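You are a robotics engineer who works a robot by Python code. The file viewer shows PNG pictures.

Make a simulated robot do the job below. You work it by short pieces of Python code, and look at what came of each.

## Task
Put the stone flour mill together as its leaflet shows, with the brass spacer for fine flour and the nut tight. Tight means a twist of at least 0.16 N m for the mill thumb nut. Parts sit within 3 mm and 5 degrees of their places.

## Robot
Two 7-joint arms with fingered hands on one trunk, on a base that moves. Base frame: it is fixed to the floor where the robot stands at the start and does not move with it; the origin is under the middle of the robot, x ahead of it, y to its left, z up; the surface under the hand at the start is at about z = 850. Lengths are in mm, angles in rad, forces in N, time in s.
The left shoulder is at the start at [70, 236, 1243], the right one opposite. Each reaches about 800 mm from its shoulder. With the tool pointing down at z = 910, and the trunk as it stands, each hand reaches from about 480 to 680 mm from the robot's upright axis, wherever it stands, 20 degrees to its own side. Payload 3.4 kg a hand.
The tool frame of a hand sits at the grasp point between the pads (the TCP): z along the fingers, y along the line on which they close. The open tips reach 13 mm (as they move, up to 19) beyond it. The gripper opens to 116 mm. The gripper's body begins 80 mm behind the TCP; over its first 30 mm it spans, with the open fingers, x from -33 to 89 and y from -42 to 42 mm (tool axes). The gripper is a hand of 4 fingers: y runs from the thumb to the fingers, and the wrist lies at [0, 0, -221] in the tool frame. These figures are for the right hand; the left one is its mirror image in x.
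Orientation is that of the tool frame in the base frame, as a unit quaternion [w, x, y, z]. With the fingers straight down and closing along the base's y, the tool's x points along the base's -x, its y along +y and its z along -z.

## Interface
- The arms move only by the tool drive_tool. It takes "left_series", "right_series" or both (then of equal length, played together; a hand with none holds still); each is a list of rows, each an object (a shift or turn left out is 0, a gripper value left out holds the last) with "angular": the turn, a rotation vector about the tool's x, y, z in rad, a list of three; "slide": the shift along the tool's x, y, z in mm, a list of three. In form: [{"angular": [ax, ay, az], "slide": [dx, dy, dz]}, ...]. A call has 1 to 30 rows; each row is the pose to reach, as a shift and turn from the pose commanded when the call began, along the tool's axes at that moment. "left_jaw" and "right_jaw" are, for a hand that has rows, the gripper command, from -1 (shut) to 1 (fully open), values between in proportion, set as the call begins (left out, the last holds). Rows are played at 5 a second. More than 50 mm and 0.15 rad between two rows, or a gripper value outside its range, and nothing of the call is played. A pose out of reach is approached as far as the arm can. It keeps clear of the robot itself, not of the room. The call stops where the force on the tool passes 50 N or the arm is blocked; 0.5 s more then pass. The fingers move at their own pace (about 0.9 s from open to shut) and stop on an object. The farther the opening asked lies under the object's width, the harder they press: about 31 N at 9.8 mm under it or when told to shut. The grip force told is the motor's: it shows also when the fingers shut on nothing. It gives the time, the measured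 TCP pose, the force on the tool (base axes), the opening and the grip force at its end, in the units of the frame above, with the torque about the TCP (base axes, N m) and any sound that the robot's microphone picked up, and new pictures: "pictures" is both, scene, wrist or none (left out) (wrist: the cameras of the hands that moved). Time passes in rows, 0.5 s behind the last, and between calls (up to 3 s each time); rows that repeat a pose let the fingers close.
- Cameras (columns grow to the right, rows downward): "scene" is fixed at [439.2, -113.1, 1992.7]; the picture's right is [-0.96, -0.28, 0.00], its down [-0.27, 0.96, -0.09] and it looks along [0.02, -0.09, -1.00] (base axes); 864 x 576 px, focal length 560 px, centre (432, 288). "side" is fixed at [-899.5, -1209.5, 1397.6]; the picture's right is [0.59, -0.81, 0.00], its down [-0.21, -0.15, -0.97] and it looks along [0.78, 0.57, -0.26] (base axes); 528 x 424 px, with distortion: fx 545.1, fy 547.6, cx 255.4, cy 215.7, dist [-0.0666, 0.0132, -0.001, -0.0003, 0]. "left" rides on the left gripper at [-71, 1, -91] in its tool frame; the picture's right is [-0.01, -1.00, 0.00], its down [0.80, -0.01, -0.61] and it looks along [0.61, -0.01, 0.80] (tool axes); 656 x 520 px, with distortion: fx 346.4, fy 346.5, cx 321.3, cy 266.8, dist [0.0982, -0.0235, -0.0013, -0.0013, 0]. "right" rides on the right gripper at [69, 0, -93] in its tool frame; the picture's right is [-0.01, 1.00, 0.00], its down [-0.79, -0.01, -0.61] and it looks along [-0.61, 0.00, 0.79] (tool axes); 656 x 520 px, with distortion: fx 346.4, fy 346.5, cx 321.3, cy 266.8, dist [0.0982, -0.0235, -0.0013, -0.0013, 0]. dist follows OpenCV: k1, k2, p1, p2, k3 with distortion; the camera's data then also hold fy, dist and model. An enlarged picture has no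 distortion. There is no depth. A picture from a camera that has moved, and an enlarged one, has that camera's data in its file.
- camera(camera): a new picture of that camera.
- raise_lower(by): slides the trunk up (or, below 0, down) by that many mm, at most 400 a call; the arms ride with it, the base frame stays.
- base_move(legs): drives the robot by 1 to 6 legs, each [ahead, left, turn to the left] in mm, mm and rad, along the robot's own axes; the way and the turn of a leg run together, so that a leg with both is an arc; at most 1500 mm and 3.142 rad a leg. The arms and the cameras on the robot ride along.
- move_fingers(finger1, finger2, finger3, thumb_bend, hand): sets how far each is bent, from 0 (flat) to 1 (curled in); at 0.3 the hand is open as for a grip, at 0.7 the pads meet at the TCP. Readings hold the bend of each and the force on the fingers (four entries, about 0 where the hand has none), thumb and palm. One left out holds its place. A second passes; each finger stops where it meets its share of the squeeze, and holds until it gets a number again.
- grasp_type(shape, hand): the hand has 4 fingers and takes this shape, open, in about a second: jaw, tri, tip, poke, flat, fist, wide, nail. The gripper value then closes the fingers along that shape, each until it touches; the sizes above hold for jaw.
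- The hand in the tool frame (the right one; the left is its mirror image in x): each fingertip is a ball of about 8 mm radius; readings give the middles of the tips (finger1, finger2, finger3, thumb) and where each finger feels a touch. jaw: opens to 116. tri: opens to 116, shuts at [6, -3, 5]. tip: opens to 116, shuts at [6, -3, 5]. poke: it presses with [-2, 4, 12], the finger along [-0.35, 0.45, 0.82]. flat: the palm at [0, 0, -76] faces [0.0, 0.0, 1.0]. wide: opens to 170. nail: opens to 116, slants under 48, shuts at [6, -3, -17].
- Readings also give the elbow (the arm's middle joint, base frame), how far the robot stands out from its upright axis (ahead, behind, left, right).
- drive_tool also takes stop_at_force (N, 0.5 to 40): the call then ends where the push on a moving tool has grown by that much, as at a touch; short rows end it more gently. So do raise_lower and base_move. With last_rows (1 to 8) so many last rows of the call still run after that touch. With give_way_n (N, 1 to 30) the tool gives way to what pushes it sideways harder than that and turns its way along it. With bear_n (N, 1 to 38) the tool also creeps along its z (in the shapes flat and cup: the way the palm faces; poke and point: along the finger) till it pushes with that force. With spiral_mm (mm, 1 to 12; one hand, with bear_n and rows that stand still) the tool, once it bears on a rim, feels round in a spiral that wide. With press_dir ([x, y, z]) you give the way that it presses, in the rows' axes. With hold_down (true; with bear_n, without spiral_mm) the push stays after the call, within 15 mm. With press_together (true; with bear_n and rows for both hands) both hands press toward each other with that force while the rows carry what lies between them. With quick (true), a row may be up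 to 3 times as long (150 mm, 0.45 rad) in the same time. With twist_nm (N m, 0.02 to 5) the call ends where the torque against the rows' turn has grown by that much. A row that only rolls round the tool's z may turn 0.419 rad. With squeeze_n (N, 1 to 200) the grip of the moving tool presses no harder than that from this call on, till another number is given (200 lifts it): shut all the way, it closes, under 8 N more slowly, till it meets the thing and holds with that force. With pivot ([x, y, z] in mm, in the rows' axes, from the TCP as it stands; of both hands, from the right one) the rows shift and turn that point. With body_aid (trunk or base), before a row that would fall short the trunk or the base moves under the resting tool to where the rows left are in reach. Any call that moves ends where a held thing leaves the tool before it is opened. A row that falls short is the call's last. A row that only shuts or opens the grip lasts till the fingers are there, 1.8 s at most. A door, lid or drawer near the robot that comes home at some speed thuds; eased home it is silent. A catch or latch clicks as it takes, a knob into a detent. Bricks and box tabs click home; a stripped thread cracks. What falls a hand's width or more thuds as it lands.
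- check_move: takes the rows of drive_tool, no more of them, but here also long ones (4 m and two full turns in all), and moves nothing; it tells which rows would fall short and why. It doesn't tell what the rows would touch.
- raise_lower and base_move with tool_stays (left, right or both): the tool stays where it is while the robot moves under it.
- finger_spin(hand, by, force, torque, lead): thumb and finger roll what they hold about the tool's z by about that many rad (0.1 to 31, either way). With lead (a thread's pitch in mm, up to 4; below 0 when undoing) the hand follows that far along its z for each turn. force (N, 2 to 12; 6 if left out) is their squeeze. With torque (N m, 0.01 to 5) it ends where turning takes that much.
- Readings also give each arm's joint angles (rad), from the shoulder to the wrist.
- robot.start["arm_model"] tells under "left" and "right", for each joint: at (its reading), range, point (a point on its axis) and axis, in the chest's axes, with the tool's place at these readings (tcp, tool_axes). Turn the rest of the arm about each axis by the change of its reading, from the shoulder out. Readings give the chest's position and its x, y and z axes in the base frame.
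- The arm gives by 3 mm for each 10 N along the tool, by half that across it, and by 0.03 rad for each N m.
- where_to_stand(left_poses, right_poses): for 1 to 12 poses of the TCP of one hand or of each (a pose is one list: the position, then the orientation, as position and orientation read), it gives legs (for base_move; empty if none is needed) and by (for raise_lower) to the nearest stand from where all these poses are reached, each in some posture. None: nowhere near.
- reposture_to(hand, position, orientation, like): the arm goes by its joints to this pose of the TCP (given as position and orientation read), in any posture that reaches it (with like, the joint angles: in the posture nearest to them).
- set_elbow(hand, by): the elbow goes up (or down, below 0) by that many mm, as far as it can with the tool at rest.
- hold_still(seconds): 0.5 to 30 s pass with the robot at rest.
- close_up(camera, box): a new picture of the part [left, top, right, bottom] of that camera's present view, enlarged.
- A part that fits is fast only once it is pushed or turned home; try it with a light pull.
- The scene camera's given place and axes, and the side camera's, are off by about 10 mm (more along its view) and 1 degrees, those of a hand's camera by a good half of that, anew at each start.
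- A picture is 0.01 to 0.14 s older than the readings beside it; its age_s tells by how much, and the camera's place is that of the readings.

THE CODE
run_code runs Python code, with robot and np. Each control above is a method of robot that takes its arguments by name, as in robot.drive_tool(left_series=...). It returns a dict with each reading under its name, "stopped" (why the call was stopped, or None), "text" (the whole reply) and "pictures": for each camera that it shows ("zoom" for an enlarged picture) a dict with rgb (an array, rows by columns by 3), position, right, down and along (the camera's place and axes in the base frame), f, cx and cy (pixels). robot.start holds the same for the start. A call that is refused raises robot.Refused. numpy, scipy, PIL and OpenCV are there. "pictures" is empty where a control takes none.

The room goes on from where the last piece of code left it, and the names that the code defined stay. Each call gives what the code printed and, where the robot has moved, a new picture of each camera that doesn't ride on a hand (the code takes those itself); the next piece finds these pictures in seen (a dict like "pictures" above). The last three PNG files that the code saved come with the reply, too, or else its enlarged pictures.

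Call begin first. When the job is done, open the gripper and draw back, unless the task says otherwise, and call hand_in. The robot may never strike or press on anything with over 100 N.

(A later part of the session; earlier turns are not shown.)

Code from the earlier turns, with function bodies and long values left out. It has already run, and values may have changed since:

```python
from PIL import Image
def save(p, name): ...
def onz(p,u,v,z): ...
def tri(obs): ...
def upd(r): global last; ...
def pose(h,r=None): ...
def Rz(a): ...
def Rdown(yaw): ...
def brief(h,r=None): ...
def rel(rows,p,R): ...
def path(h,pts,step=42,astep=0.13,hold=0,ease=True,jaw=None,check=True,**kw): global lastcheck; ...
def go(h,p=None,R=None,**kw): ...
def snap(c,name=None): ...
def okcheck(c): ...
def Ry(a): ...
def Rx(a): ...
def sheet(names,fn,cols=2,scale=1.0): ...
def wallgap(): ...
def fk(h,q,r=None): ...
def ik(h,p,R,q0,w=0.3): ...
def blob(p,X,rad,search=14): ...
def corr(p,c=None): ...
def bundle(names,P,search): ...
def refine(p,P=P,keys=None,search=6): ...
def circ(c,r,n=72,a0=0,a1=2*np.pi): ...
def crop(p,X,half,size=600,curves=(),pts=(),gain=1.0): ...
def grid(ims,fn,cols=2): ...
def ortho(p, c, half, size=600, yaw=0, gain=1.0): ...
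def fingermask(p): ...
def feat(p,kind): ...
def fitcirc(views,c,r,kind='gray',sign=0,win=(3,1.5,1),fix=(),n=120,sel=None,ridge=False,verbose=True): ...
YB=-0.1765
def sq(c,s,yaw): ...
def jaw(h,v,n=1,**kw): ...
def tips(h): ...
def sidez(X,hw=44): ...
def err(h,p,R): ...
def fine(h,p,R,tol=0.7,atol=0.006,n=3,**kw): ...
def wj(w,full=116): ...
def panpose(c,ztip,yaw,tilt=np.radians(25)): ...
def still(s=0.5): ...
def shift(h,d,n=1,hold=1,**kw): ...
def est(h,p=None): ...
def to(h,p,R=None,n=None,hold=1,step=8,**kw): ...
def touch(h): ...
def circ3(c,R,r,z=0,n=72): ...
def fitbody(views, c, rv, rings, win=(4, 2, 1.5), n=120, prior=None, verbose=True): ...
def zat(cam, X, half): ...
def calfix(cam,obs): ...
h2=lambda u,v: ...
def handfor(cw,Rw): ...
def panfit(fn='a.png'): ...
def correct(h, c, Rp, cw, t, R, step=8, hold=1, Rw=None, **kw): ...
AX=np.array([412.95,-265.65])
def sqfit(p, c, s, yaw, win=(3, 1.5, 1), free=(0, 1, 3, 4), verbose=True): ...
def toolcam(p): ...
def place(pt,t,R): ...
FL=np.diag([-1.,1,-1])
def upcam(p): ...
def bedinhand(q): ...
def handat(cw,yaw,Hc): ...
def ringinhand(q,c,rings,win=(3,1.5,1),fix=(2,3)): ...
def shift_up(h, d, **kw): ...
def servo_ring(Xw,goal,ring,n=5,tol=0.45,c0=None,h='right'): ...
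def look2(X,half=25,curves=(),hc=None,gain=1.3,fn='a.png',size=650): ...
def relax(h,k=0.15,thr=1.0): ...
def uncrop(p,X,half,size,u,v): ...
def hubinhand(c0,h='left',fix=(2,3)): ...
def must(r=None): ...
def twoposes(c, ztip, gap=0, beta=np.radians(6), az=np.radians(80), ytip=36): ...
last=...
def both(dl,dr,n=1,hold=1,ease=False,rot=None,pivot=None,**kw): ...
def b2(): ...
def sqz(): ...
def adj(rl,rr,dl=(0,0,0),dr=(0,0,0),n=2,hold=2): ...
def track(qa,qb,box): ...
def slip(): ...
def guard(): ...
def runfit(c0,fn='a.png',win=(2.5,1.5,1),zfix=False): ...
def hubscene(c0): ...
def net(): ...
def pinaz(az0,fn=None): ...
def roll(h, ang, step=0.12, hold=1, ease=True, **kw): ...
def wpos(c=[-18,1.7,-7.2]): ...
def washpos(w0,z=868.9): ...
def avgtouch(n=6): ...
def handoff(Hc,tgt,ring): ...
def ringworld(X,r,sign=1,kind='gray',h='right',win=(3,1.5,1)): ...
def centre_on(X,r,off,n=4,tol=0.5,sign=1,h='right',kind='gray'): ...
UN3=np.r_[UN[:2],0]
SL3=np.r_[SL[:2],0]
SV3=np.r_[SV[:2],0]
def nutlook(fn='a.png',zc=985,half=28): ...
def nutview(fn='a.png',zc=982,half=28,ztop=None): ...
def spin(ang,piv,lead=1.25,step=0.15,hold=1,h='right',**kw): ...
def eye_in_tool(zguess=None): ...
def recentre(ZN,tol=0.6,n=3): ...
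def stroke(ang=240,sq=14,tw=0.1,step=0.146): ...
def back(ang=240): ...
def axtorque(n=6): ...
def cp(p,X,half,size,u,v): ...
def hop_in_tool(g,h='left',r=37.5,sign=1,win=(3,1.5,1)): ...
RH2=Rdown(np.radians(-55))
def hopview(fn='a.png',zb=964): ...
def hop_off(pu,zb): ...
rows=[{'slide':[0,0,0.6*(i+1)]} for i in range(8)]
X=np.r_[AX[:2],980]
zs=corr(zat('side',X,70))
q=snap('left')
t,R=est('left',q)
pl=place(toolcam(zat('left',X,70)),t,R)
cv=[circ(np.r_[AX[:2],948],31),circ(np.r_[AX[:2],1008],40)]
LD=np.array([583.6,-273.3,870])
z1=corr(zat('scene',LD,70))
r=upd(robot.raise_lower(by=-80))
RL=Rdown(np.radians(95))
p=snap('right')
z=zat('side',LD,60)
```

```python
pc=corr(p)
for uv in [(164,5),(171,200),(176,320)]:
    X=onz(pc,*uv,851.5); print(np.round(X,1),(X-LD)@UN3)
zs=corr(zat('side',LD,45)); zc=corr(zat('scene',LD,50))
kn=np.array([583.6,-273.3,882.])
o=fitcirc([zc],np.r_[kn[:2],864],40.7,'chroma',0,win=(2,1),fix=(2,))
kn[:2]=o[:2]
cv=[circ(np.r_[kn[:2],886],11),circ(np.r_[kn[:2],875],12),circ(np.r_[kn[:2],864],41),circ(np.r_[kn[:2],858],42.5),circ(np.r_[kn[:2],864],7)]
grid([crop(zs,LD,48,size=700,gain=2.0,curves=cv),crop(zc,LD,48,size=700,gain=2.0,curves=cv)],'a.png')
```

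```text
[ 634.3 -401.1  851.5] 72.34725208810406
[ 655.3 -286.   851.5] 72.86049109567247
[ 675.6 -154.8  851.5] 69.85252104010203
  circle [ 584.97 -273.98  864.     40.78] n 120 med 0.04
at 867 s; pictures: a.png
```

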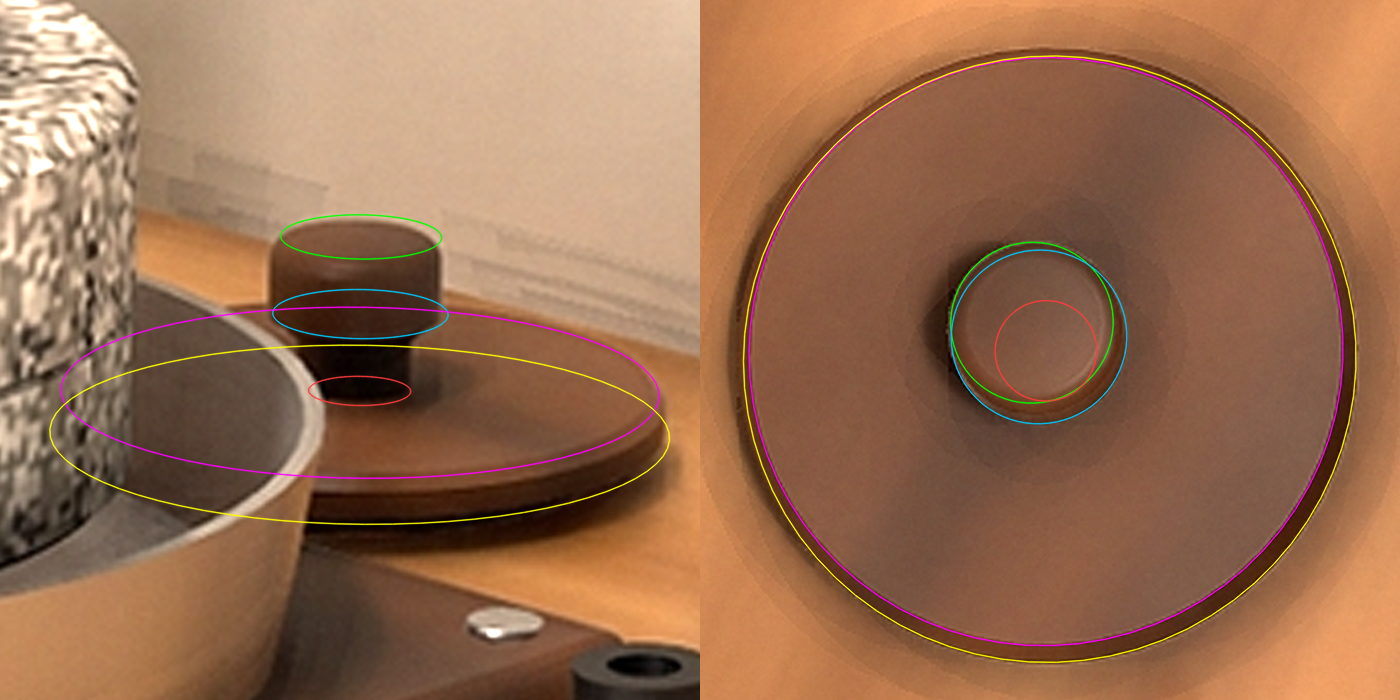

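```python
KN=np.array([584.6,-273.7,886.]); RL=Rdown(np.radians(110))
jaw('right',wj(38),n=2)
tgt=KN-RL@np.array([18.8,0,0]); tgt[2]=935
go('right',tgt-[8,10,-15],RL,step=8,stop_at_force=6); must()
to('right',np.r_[tgt[:2],915],RL,step=6,stop_at_force=5); must(); brief('right'); touch('right'); print(last['right_joint angles'])
def lid_in_tool(g=None,win=(3,1.5,0.8)):
    q=snap('right'); t,R=est('right',q)
    if g is None: g=R.T@(np.r_[KN[:2],864-1.3]-t)
    pu=upcam(q); o=fitcirc([pu],FL@g,40.8,'gray',0,win=win,fix=(3,)); return FL@o[:3],g,pu
e,g,pu=lid_in_tool(); print(e,g)
cv=[circ(FL@e,40.8),circ(FL@e+[0,0,19],12),circ(FL@e+[0,0,11],12)]
zs=corr(zat('side',KN,60))
grid([crop(pu,FL@e,60,size=700,curves=cv,gain=1.8),crop(zs,KN+[0,0,10],60,size=700,gain=1.6)],'a.png')
```

```text
right t 875.2 p [ 579.7 -255.5  913.7] yaw 110.1 z [0.003, -0.002, -1.0] F [0.1, 0.5, -0.2] T [-0.02, -0.04, -0.02] w 39.9 gf 0.1 stop None
   ff [0.0, 0.0, 0.1, 0.0, 0.1, 0.0] tips [[19.3, 27.4, 4.5], [-18.9, 27.3, 5.1], [-19.1, -28.0, 4.0], [19.2, -27.4, 3.8]]
[1.302, 0.298, -1.518, 0.813, -1.744, 1.372, 0.353]
  circle [-20.6   -0.36 -46.23  40.8 ] n 88 med 0.07
[20.6  -0.36 46.23] [19.42  1.16 50.97]
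at 875 s; pictures: scene, side, a.png
```

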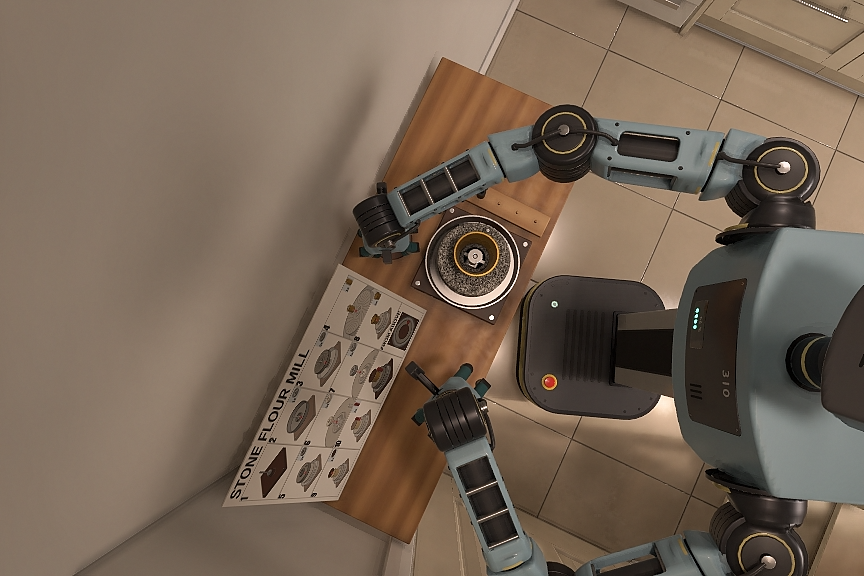

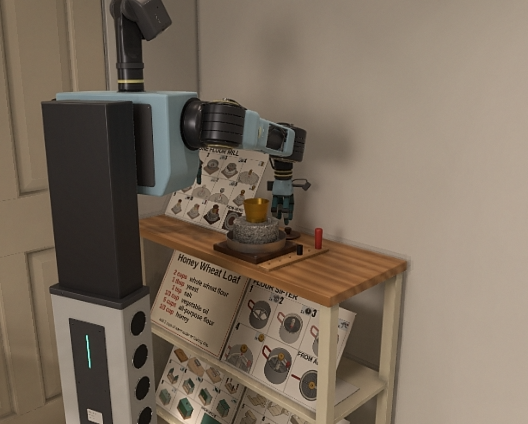

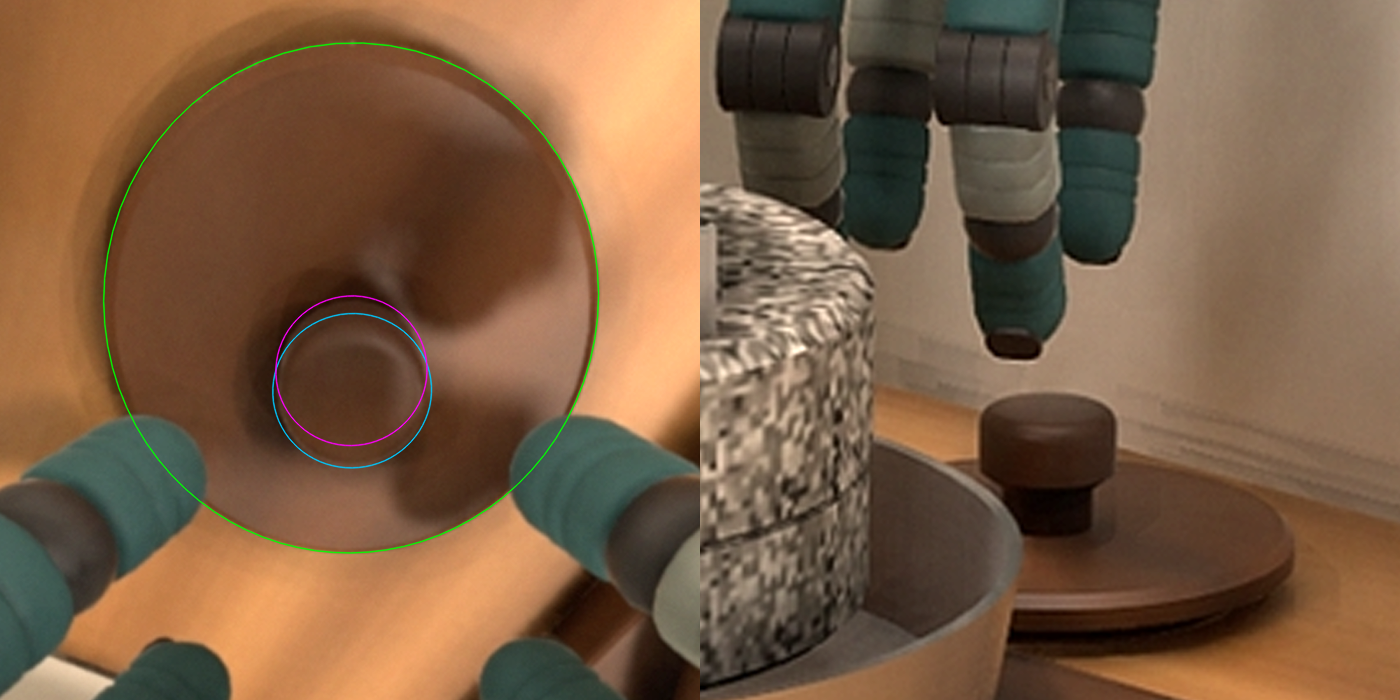

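```python
def lid_in_tool(g,win=(3,1.5,0.8)):
    q=snap('right'); pu=upcam(q); o=fitcirc([pu],FL@np.array(g,float),42.5,'gray',1,win=win,fix=(3,)); return FL@o[:3],pu
e,pu=lid_in_tool([18.6,-0.4,52]); print(e)
d=e-np.array([18.8,0,27])
rows=[{'slide':[d[0]*min(1,(i+1)/2),d[1]*min(1,(i+1)/2),d[2]*(i+1)/7]} for i in range(7)]
upd(robot.drive_tool(right_series=rows+[rows[-1]],stop_at_force=4)); must(); touch('right')
e,pu=lid_in_tool([18.8,0,27]); print(e)
d=e-np.array([18.8,0,21])
rows=[{'slide':[d[0]*min(1,(i+1)/2),d[1]*min(1,(i+1)/2),d[2]*(i+1)/4]} for i in range(4)]
upd(robot.drive_tool(right_series=rows+[rows[-1]],stop_at_force=4)); must(); touch('right'); brief('right')
e,pu=lid_in_tool([18.8,0,21]); print(e)
cv=[circ(FL@e,42.5),circ(FL@e+[0,0,21],12),circ(FL@e+[0,0,12],12)]
zs=corr(zat('side',KN,60))
grid([crop(pu,FL@e,60,size=700,curves=cv,gain=1.8),crop(zs,KN,45,size=700,gain=1.6)],'a.png')
```

```text
circle [-19.47  -0.8  -50.5   42.5 ] n 93 med 0.24
[19.47 -0.8  50.5 ]
   ff [0.0, 0.1, 0.0, 0.1, 0.1, 0.1] tips [[19.3, 27.4, 4.5], [-18.9, 27.3, 5.1], [-19.1, -28.0, 4.0], [19.2, -27.4, 3.8]]
  circle [-18.18   0.48 -27.93  42.5 ] n 89 med 0.19
[18.18  0.48 27.93]
   ff [0.0, 0.1, 0.0, 0.0, 0.0, 0.0] tips [[19.3, 27.4, 4.5], [-18.9, 27.3, 5.1], [-19.1, -28.0, 4.0], [19.2, -27.4, 3.8]]
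right t 878.5 p [ 579.4 -255.7  882.1] yaw 110.1 z [0.003, -0.002, -1.0] F [-0.3, 1.1, -0.5] T [0.0, 0.04, 0.01] w 39.9 gf 0.0 stop None
  circle [-19.4   -0.09 -20.53  42.5 ] n 85 med 0.18
[19.4  -0.09 20.53]
at 878 s; pictures: scene, side, a.png
```

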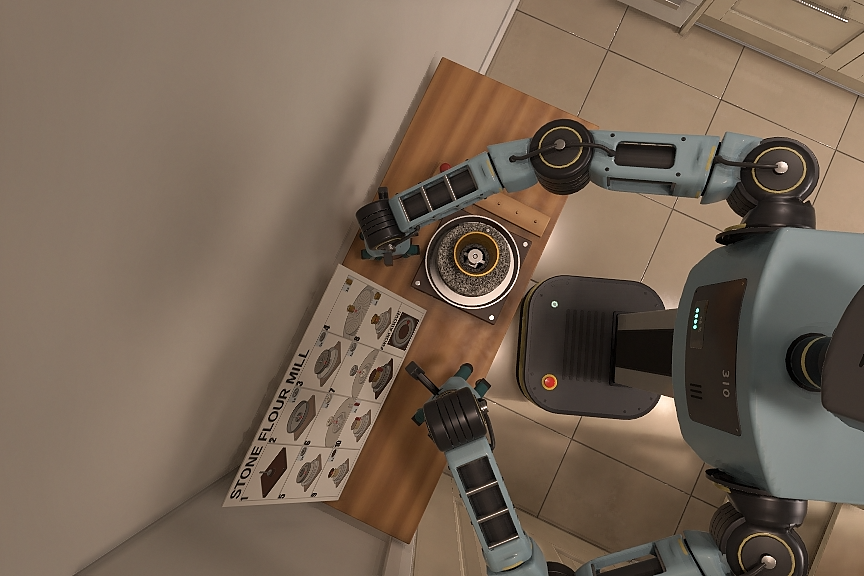

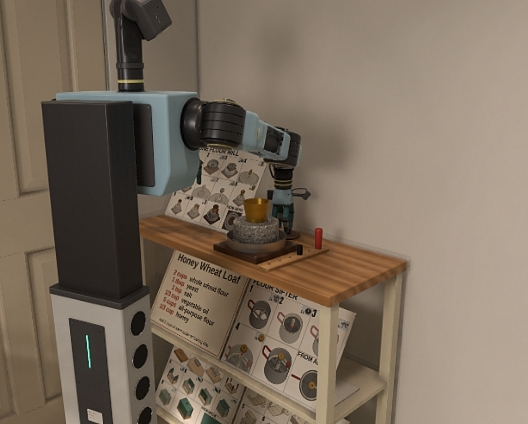

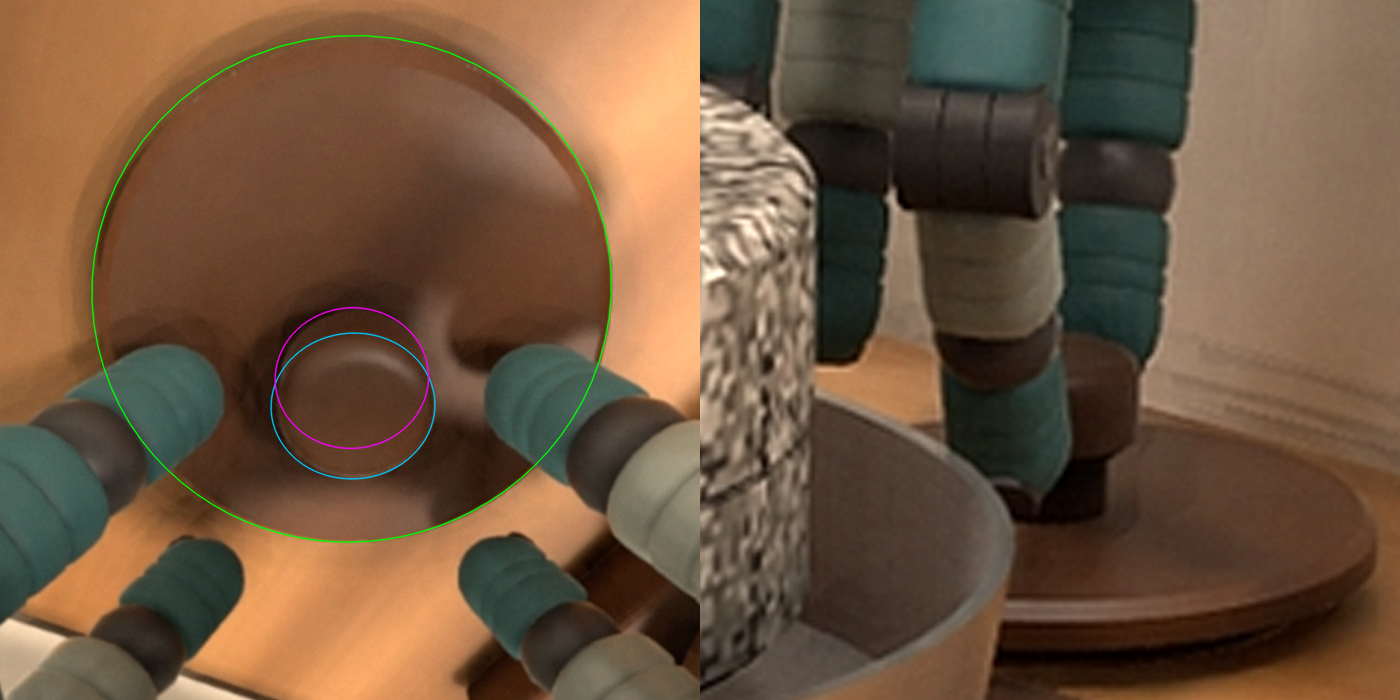

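```python
upd(robot.drive_tool(right_series=[{'slide':[0.3,0,1]},{'slide':[0.3,0,2]},{'slide':[0.3,0,2]}],stop_at_force=4)); must()
jaw('right',wj(28),n=2,squeeze_n=10); touch('right')
jaw('right',-1,n=7,squeeze_n=10); touch('right'); brief('right')
e,pu=lid_in_tool([19,0,18.5]); print(e)
shift('right',[0,0,10],n=6,hold=3,stop_at_force=6); touch('right'); brief('right'); print(last.get('right_mean force'))
e,pu=lid_in_tool(e); print(e)
cv=[circ(FL@e,42.5),circ(FL@e+[0,0,21],12),circ(FL@e+[0,0,12],12)]
zs=corr(zat('side',KN,60))
grid([crop(pu,FL@e,60,size=700,curves=cv,gain=1.8),crop(zs,KN,50,size=700,gain=1.6)],'a.png')
```

```text
ff [0.0, 0.0, 0.1, 0.1, 0.1, 0.0] tips [[18.7, 22.1, 5.7], [-19.1, 22.5, 5.0], [-19.4, -21.9, 4.8], [18.9, -21.7, 5.0]]
   ff [7.9, 0.0, 0.0, 0.1, 7.9, 0.0] tips [[19.6, 17.3, 4.4], [-19.1, 4.6, 3.5], [-19.0, -6.7, 4.0], [18.5, -15.5, 4.4]]
    right_touch [[18.2, 12.3, 4.6], None, None, [17.6, -11.5, 5.6]]
right t 882.7 p [ 578.6 -256.7  881. ] yaw 110.1 z [0.003, -0.002, -1.0] F [0.1, 0.0, -0.2] T [0.0, 0.04, 0.0] w 12.5 gf 9.9 stop None
  circle [-18.22  -0.25 -19.4   42.5 ] n 89 med 0.22
[18.22 -0.25 19.4 ]
   ff [8.1, 0.0, 0.0, 0.0, 8.4, 0.1] tips [[19.6, 17.3, 4.4], [-19.1, 4.6, 3.5], [-19.0, -6.7, 4.0], [18.5, -15.5, 4.4]]
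    right_touch [[18.0, 11.0, 5.3], None, None, [17.6, -10.7, 5.3]]
right t 884.7 p [ 582.  -255.7  890.9] yaw 110.1 z [0.003, -0.002, -1.0] F [-0.3, 0.2, -1.7] T [0.01, 0.03, 0.0] w 12.6 gf 10.6 stop None
[0.16, 0.19, -0.44]
  circle [-18.88  -0.98 -18.2   42.5 ] n 77 med 0.25
[18.88 -0.98 18.2 ]
at 885 s; pictures: scene, side, a.png
```

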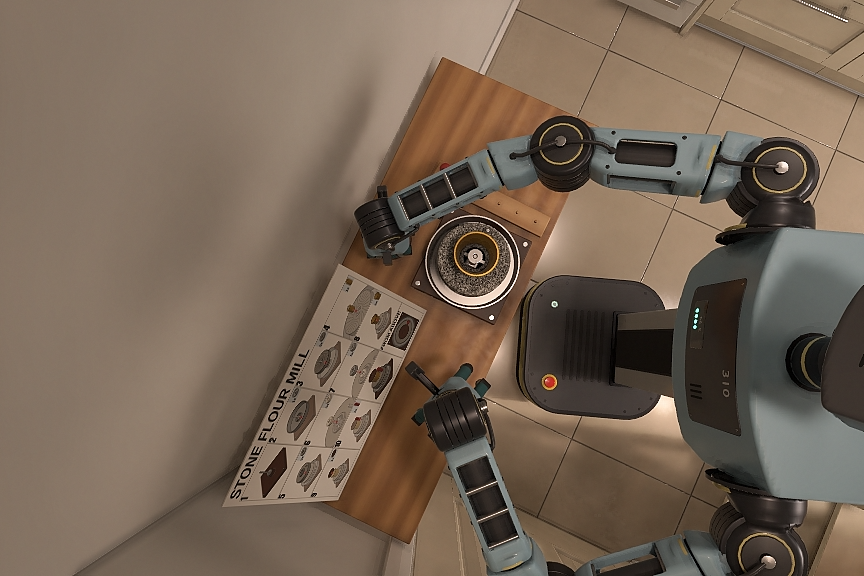

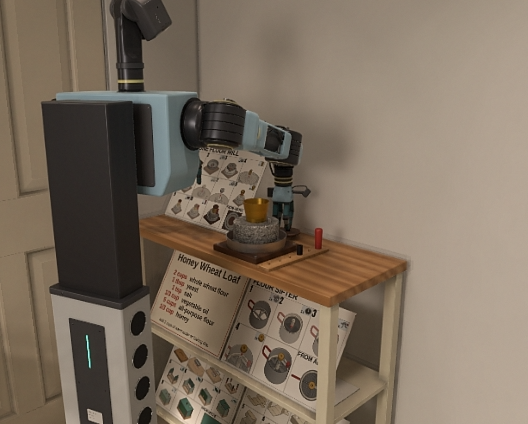

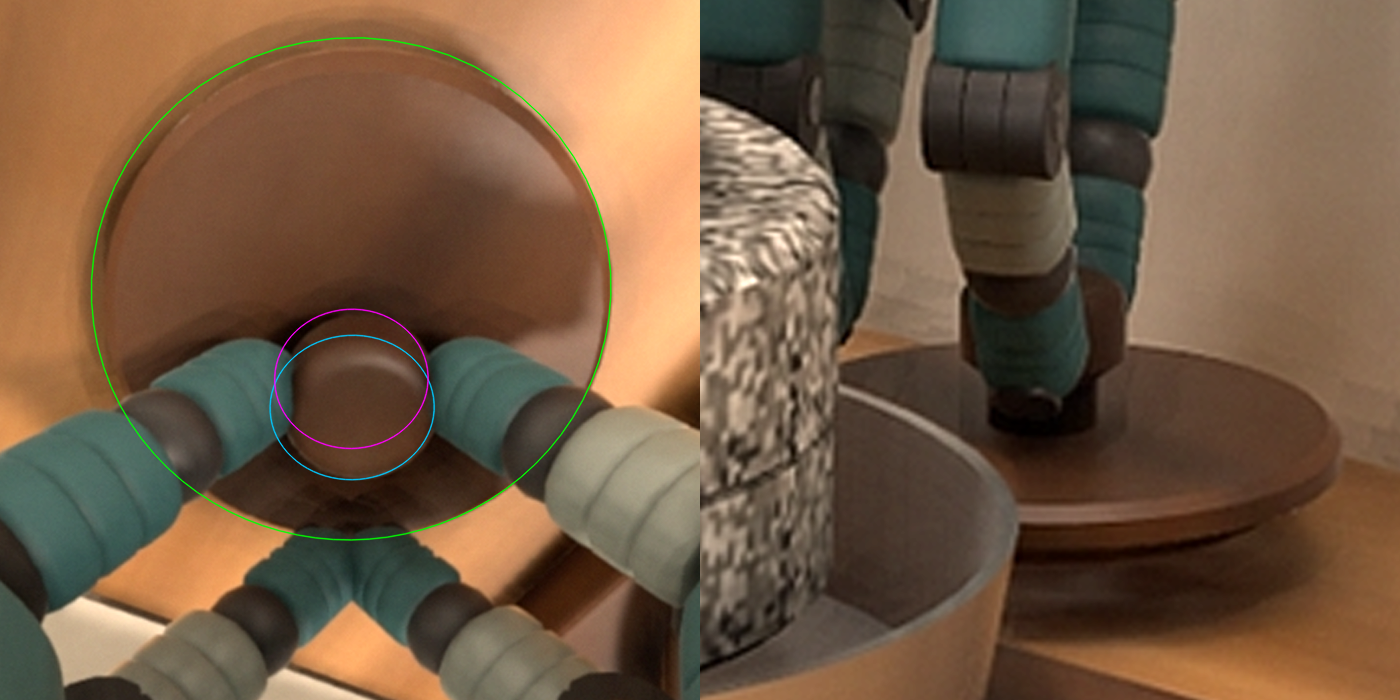

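```python
shift('right',[-8,0,60],n=8,hold=0,stop_at_force=6); must()
shift('right',[-8,0,112],n=12,hold=1,stop_at_force=6); must(); touch('right'); brief('right')
RL2=Rdown(np.radians(125)); LH=np.array([18.3,0,0])
go('right',np.r_[AX[:2],1062]-RL2@LH,RL2,step=10); must(); touch('right')
to('right',np.r_[AX[:2],1046]-RL2@LH,RL2,step=4,stop_at_force=4); must(); brief('right')
def lidview(fn='a.png',zb=None,half=52):
    X=np.r_[AX[:2],1015]
    zs=corr(zat('side',X,half)); q=zat('right',np.r_[AX[:2],1015],70); pu=upcam(q)
    cv=[circ(np.r_[AX[:2],1008.5],40)]
    if zb: cv+=[circ(np.r_[AX[:2],zb],35),circ(np.r_[AX[:2],zb+7],42.5),circ(np.r_[AX[:2],zb+12.5],40.8)]
    e=FL@np.array([18.3,0,20])
    grid([crop(pu,e-[0,0,10],70,size=700,gain=1.6,curves=[circ(e,42.5)]),crop(zs,X,half,size=700,gain=1.6,curves=cv)],fn)
    return zs,pu
zs,pu=lidview(zb=1017)
```

```text
ff [8.1, 0.1, 0.1, 0.0, 8.3, 0.0] tips [[19.6, 17.3, 4.4], [-19.1, 4.6, 3.5], [-19.0, -6.7, 4.0], [18.5, -15.5, 4.4]]
    right_touch [[18.0, 11.2, 4.9], None, None, [17.7, -10.9, 5.0]]
right t 892.6 p [ 563.4 -258.3 1062.9] yaw 110.1 z [0.003, -0.002, -1.0] F [-0.3, 1.2, -0.4] T [-0.01, 0.04, 0.04] w 12.6 gf 9.9 stop None
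   ff [7.9, 0.0, 0.0, 0.0, 8.1, 0.0] tips [[19.6, 17.3, 4.4], [-19.1, 4.6, 3.5], [-19.0, -6.7, 4.0], [18.5, -15.5, 4.4]]
    right_touch [[17.8, 11.0, 5.5], None, None, [18.4, -11.0, 5.4]]
right t 899.2 p [ 401.5 -252.6 1045.5] yaw 125.2 z [-0.001, 0.003, -1.0] F [0.1, 0.4, -0.4] T [0.04, 0.01, 0.03] w 12.6 gf 10.6 stop None
at 899 s; pictures: scene, side, a.png
```

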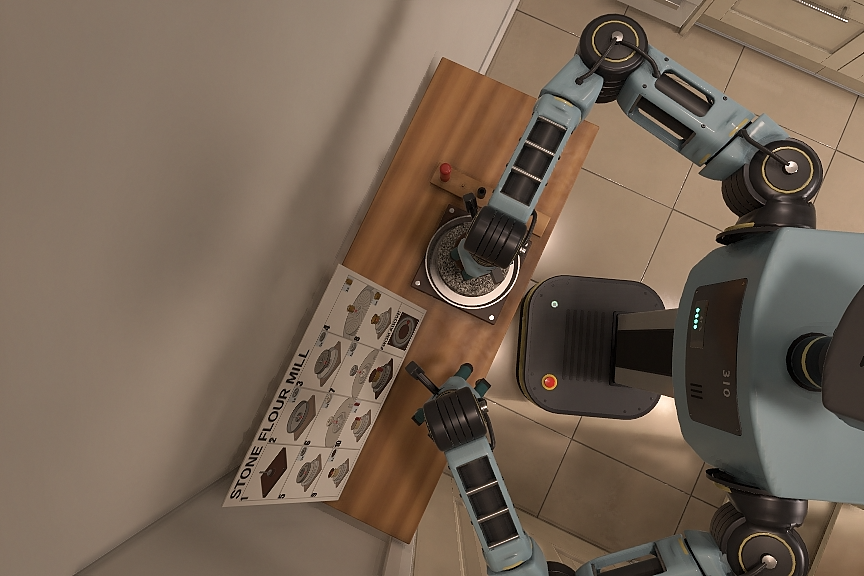

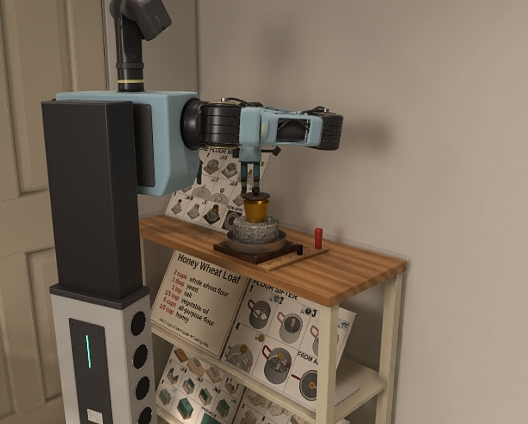

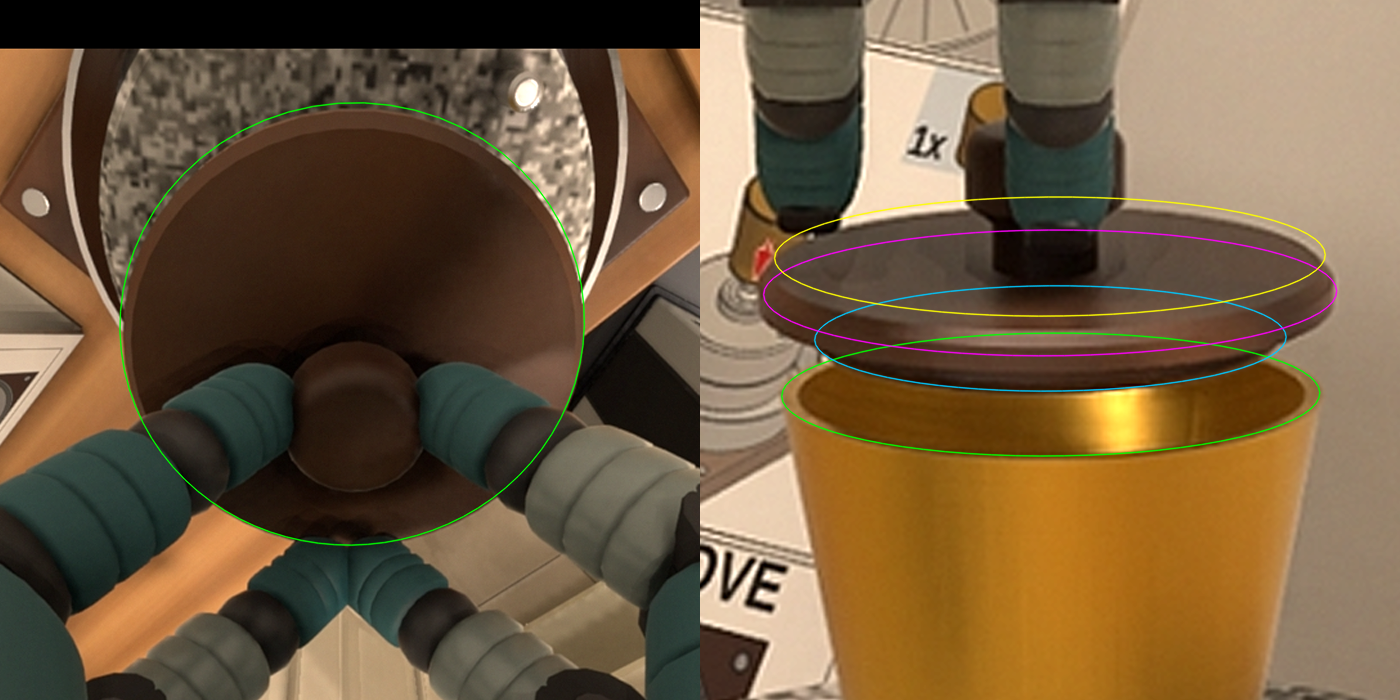

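```python
q=snap('right'); t,R=est('right',q); pw=place(toolcam(q),t,R)
op=fitcirc([pw],np.r_[AX[:2],902],93,'gray',1,win=(4,2),fix=(2,),ridge=True)
el=fitcirc([upcam(q)],FL@np.array([17.8,0,21]),42.5,'gray',0,win=(1.5,1),fix=(2,)); el=FL@el[:3]
w=t+R@el; d=op[:3]-w; print('lid',w,'pan',op,'SL %.2f SV %.2f'%(d@SL3,d@SV3))
ql=snap('left'); save(ql,'b.png')
Image.fromarray(crop(pw,np.r_[AX[:2],930],110,size=800,curves=[circ(op[:3],op[3]),circ(w,42.5)],gain=1.3)).save('a.png')
```

```text
circle [ 412.27 -265.23  902.     92.09] n 44 med 0.09
  circle [-17.21   0.16 -21.    42.65] n 91 med 0.11
lid [ 412.07 -265.64 1024.63] pan [ 412.27 -265.23  902.     92.09] SL -0.22 SV 0.40
at 899 s; pictures: b.png, a.png
```

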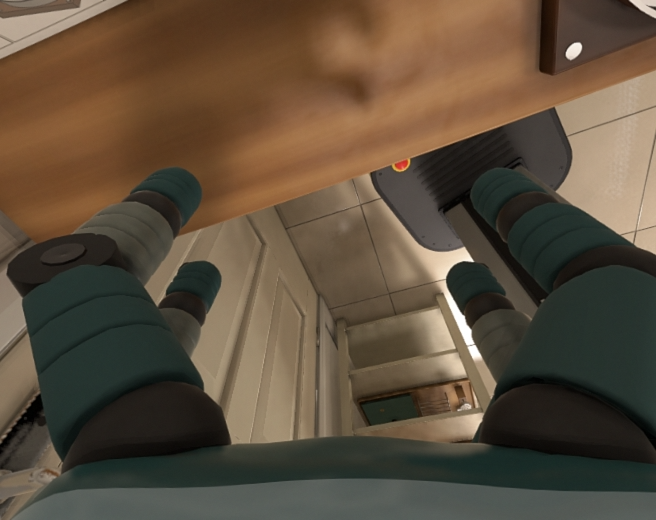

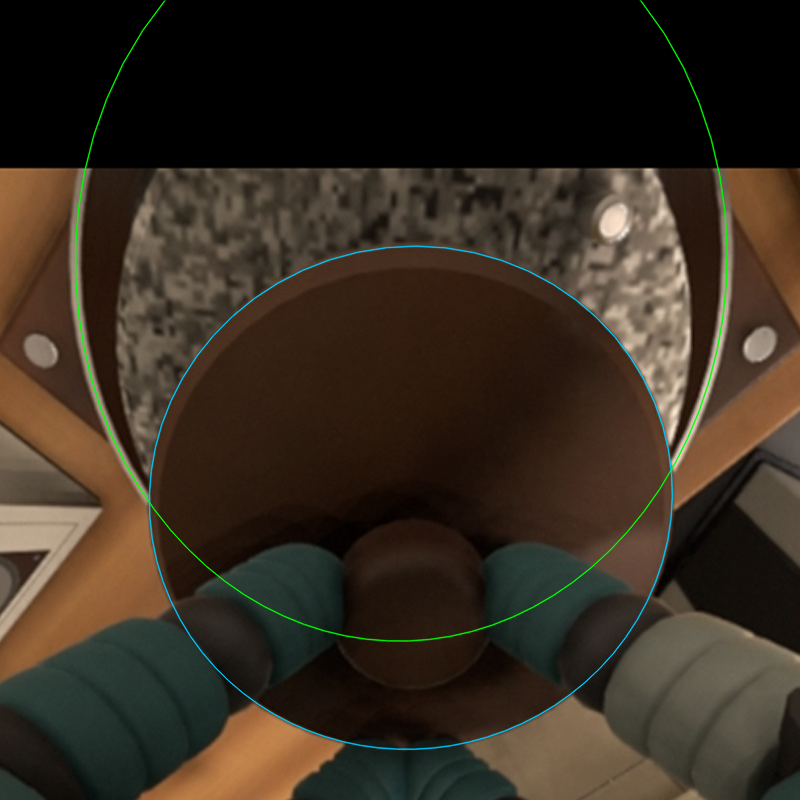

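```python
t,R=pose('right'); dl=R.T@(0.5*SL3+0.5*SV3)
rows=[{'slide':[dl[0],dl[1],0.8*(i+1)]} for i in range(22)]
upd(robot.drive_tool(right_series=rows,stop_at_force=3.5)); brief('right'); touch('right')
still(0.6); print(last['right_mean force'])
zs,pu=lidview(zb=1003)
```

```text
right t 904.0 p [ 403.4 -251.7 1032.3] yaw 125.2 z [-0.001, 0.003, -1.0] F [0.3, -1.0, -0.8] T [-0.01, 0.03, -0.01] w 12.6 gf 10.0 stop stopped in row 22 (right hand): the force on the tool changed by as much as was asked; the commanded pose now lies on the row's line, as far along as the tool got
   ff [8.5, 0.0, 0.0, 0.1, 8.8, 0.0] tips [[19.6, 17.3, 4.4], [-19.1, 4.6, 3.5], [-19.0, -6.7, 4.0], [18.5, -15.5, 4.4]]
    right_touch [[17.9, 10.6, 4.5], None, None, [18.2, -11.3, 5.2]]
[0.2, 0.05, 0.07]
at 905 s; pictures: scene, side, a.png
```

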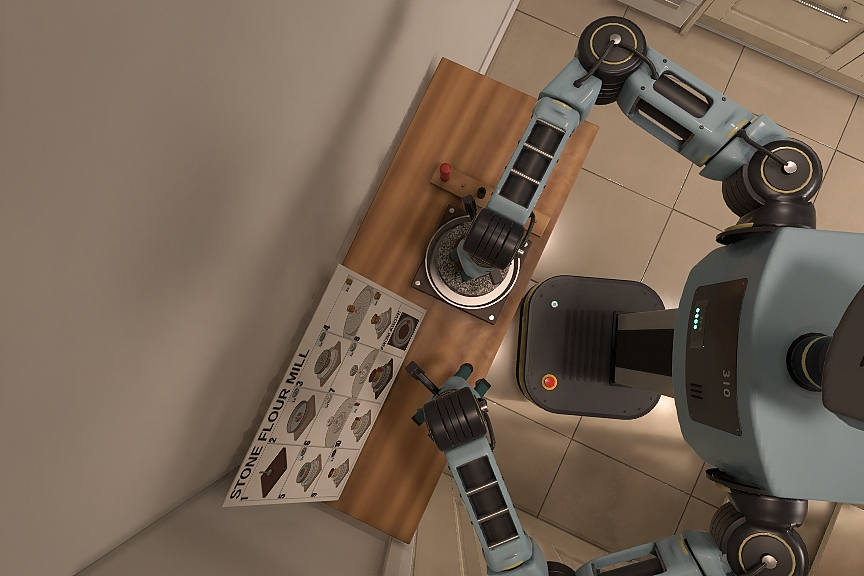

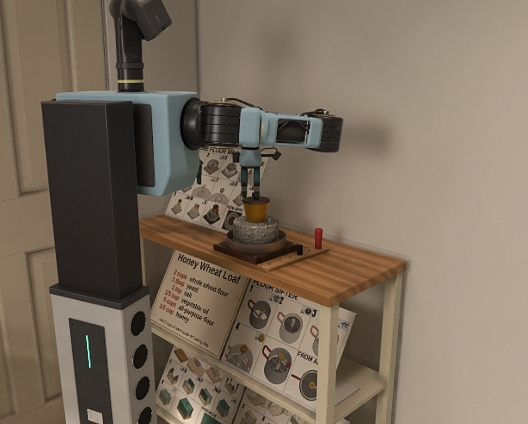

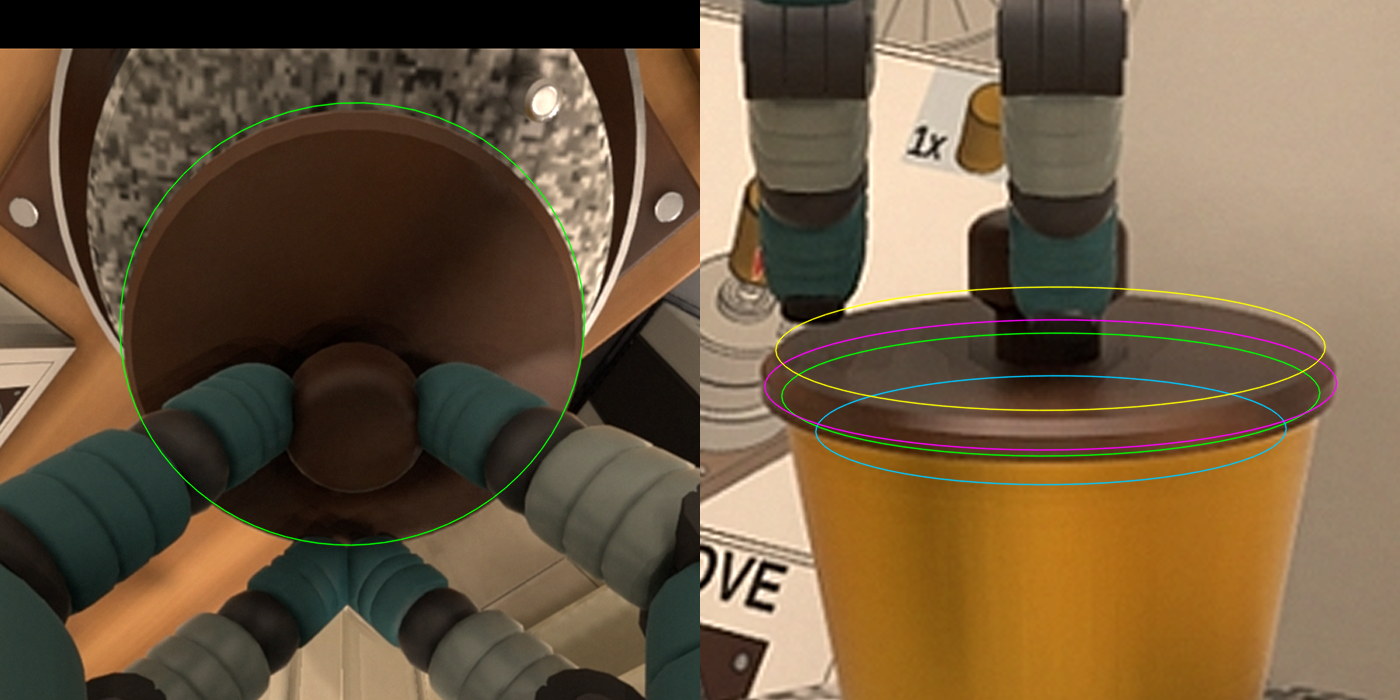

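```python
jaw('right',wj(40),n=3); touch('right')
shift('right',[0,0,45],n=7,hold=1,stop_at_force=4); must()
go('right',np.array([470,-440,1060.]),Rdown(np.radians(150)),step=12); must(); brief('right')
X=np.r_[AX[:2],1000]
zs=corr(zat('side',X,65)); zc=corr(zat('scene',X,80))
cv=[circ(np.r_[AX[:2],1008.5],42.5),circ(np.r_[AX[:2],1014],40.8)]
grid([crop(zc,X,80,size=700,gain=1.5,curves=cv),crop(zs,X,62,size=700,gain=1.5)],'a.png')
HD=np.array([514,-424,893.])
zs=corr(zat('side',HD,45)); q=snap('right'); t,R=est('right',q); pr=place(toolcam(zat('right',HD,50)),t,R)
grid([crop(pr,HD,45,size=700,gain=1.5),crop(zs,HD,45,size=700,gain=1.5,curves=[circ(np.r_[HD[:2],862],10),circ(np.r_[HD[:2],915],12)])],'b.png')
z5=zat('scene',np.array([500,40,930.]),70); save(z5,'c.png')
```

```text
ff [0.1, 0.1, 0.1, 0.1, 0.0, 0.0] tips [[19.5, 28.7, 3.7], [-18.5, 27.9, 5.4], [-19.3, -28.7, 5.0], [18.3, -28.8, 4.1]]
right t 914.4 p [ 473.5 -438.4 1059.2] yaw 150.1 z [-0.002, -0.006, -1.0] F [-0.3, -0.3, -1.3] T [-0.01, -0.01, -0.03] w 41.5 gf 0.0 stop None
at 914 s; pictures: scene, side, a.png, b.png, c.png
```

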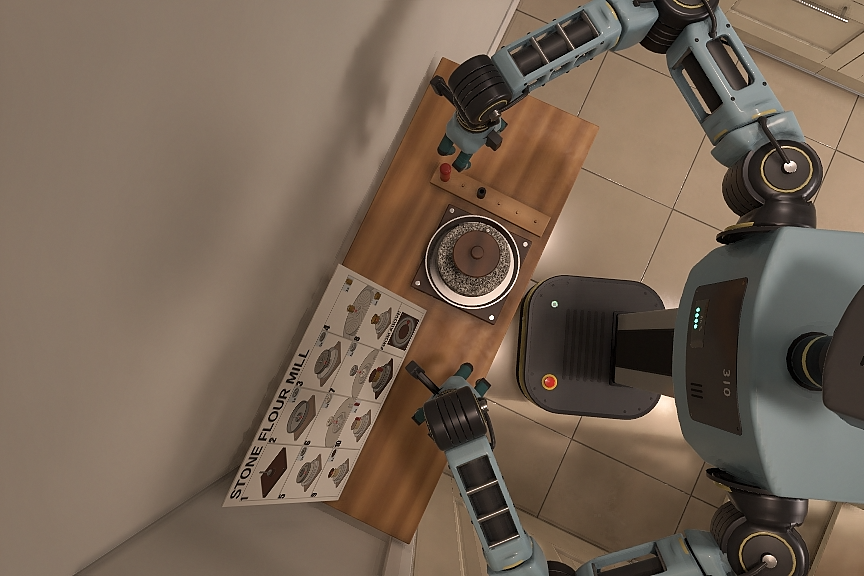

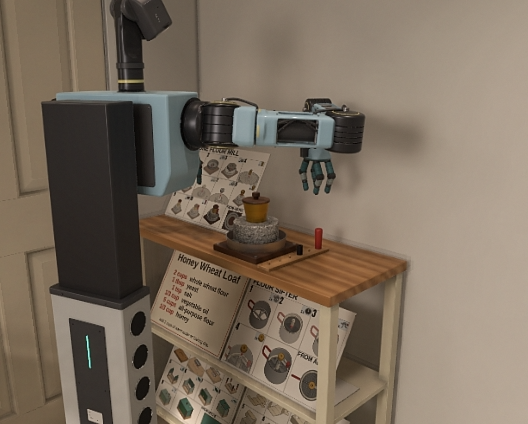

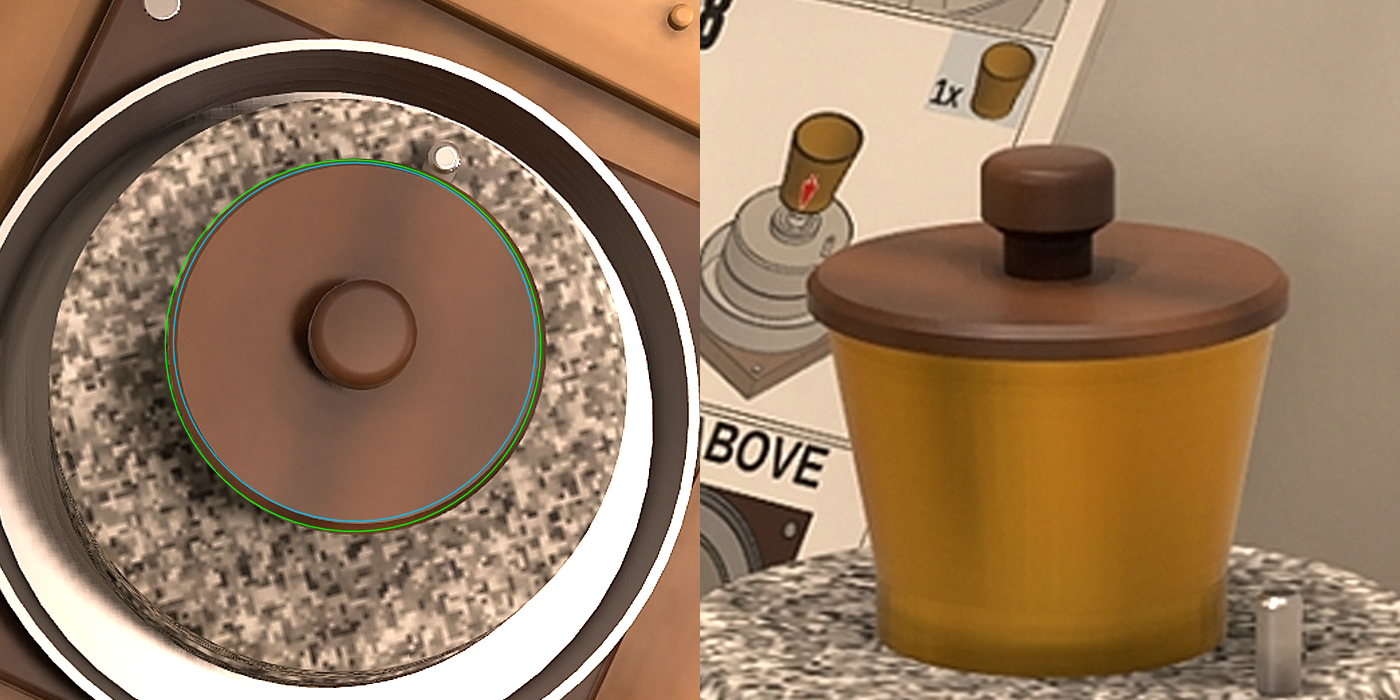

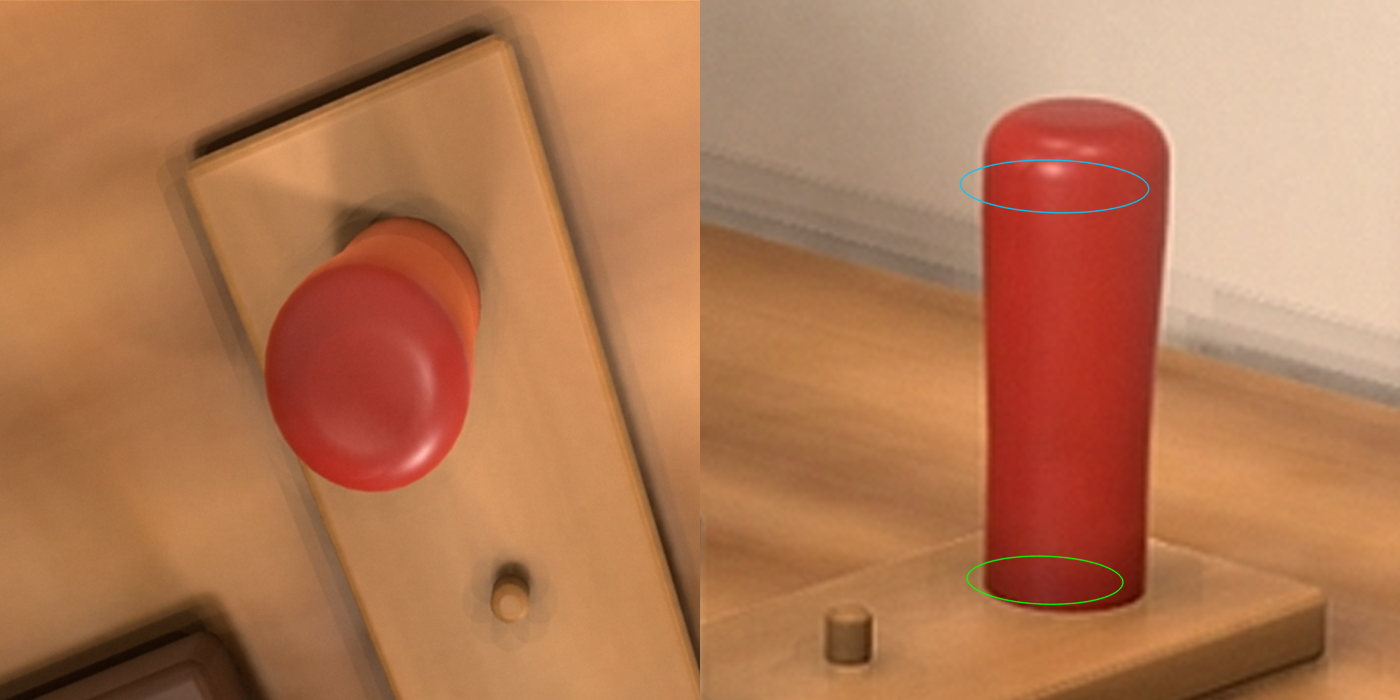

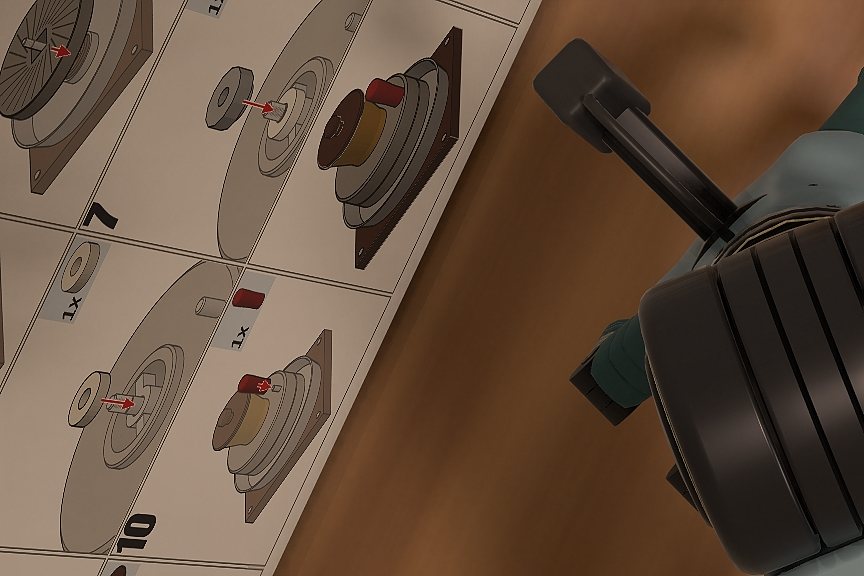

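```python
print(tri([uncrop(pr,HD,45,700,372,390),uncrop(zs,HD,45,700,1077-700,120)]))
print(tri([uncrop(pr,HD,45,700,405,296),uncrop(zs,HD,45,700,1065-700,584)]))
PN=np.array([401.6,-320.2,966.5])
z1=corr(zat('side',PN,25)); z2=corr(zat('scene',PN,25))
cv=[circ(PN,3),circ(PN-[0,0,1],4),circ(PN-[0,0,18.5],4)]
grid([crop(z2,PN,20,size=600,gain=1.2,curves=cv),crop(z1,PN,20,size=600,gain=1.4,curves=cv)],'a.png')
```

```text
(array([ 511.66, -429.07,  924.99]), [0.6, 0.6])
(array([ 512.86, -428.41,  862.37]), [0.7, 0.7])
at 914 s; pictures: a.png
```

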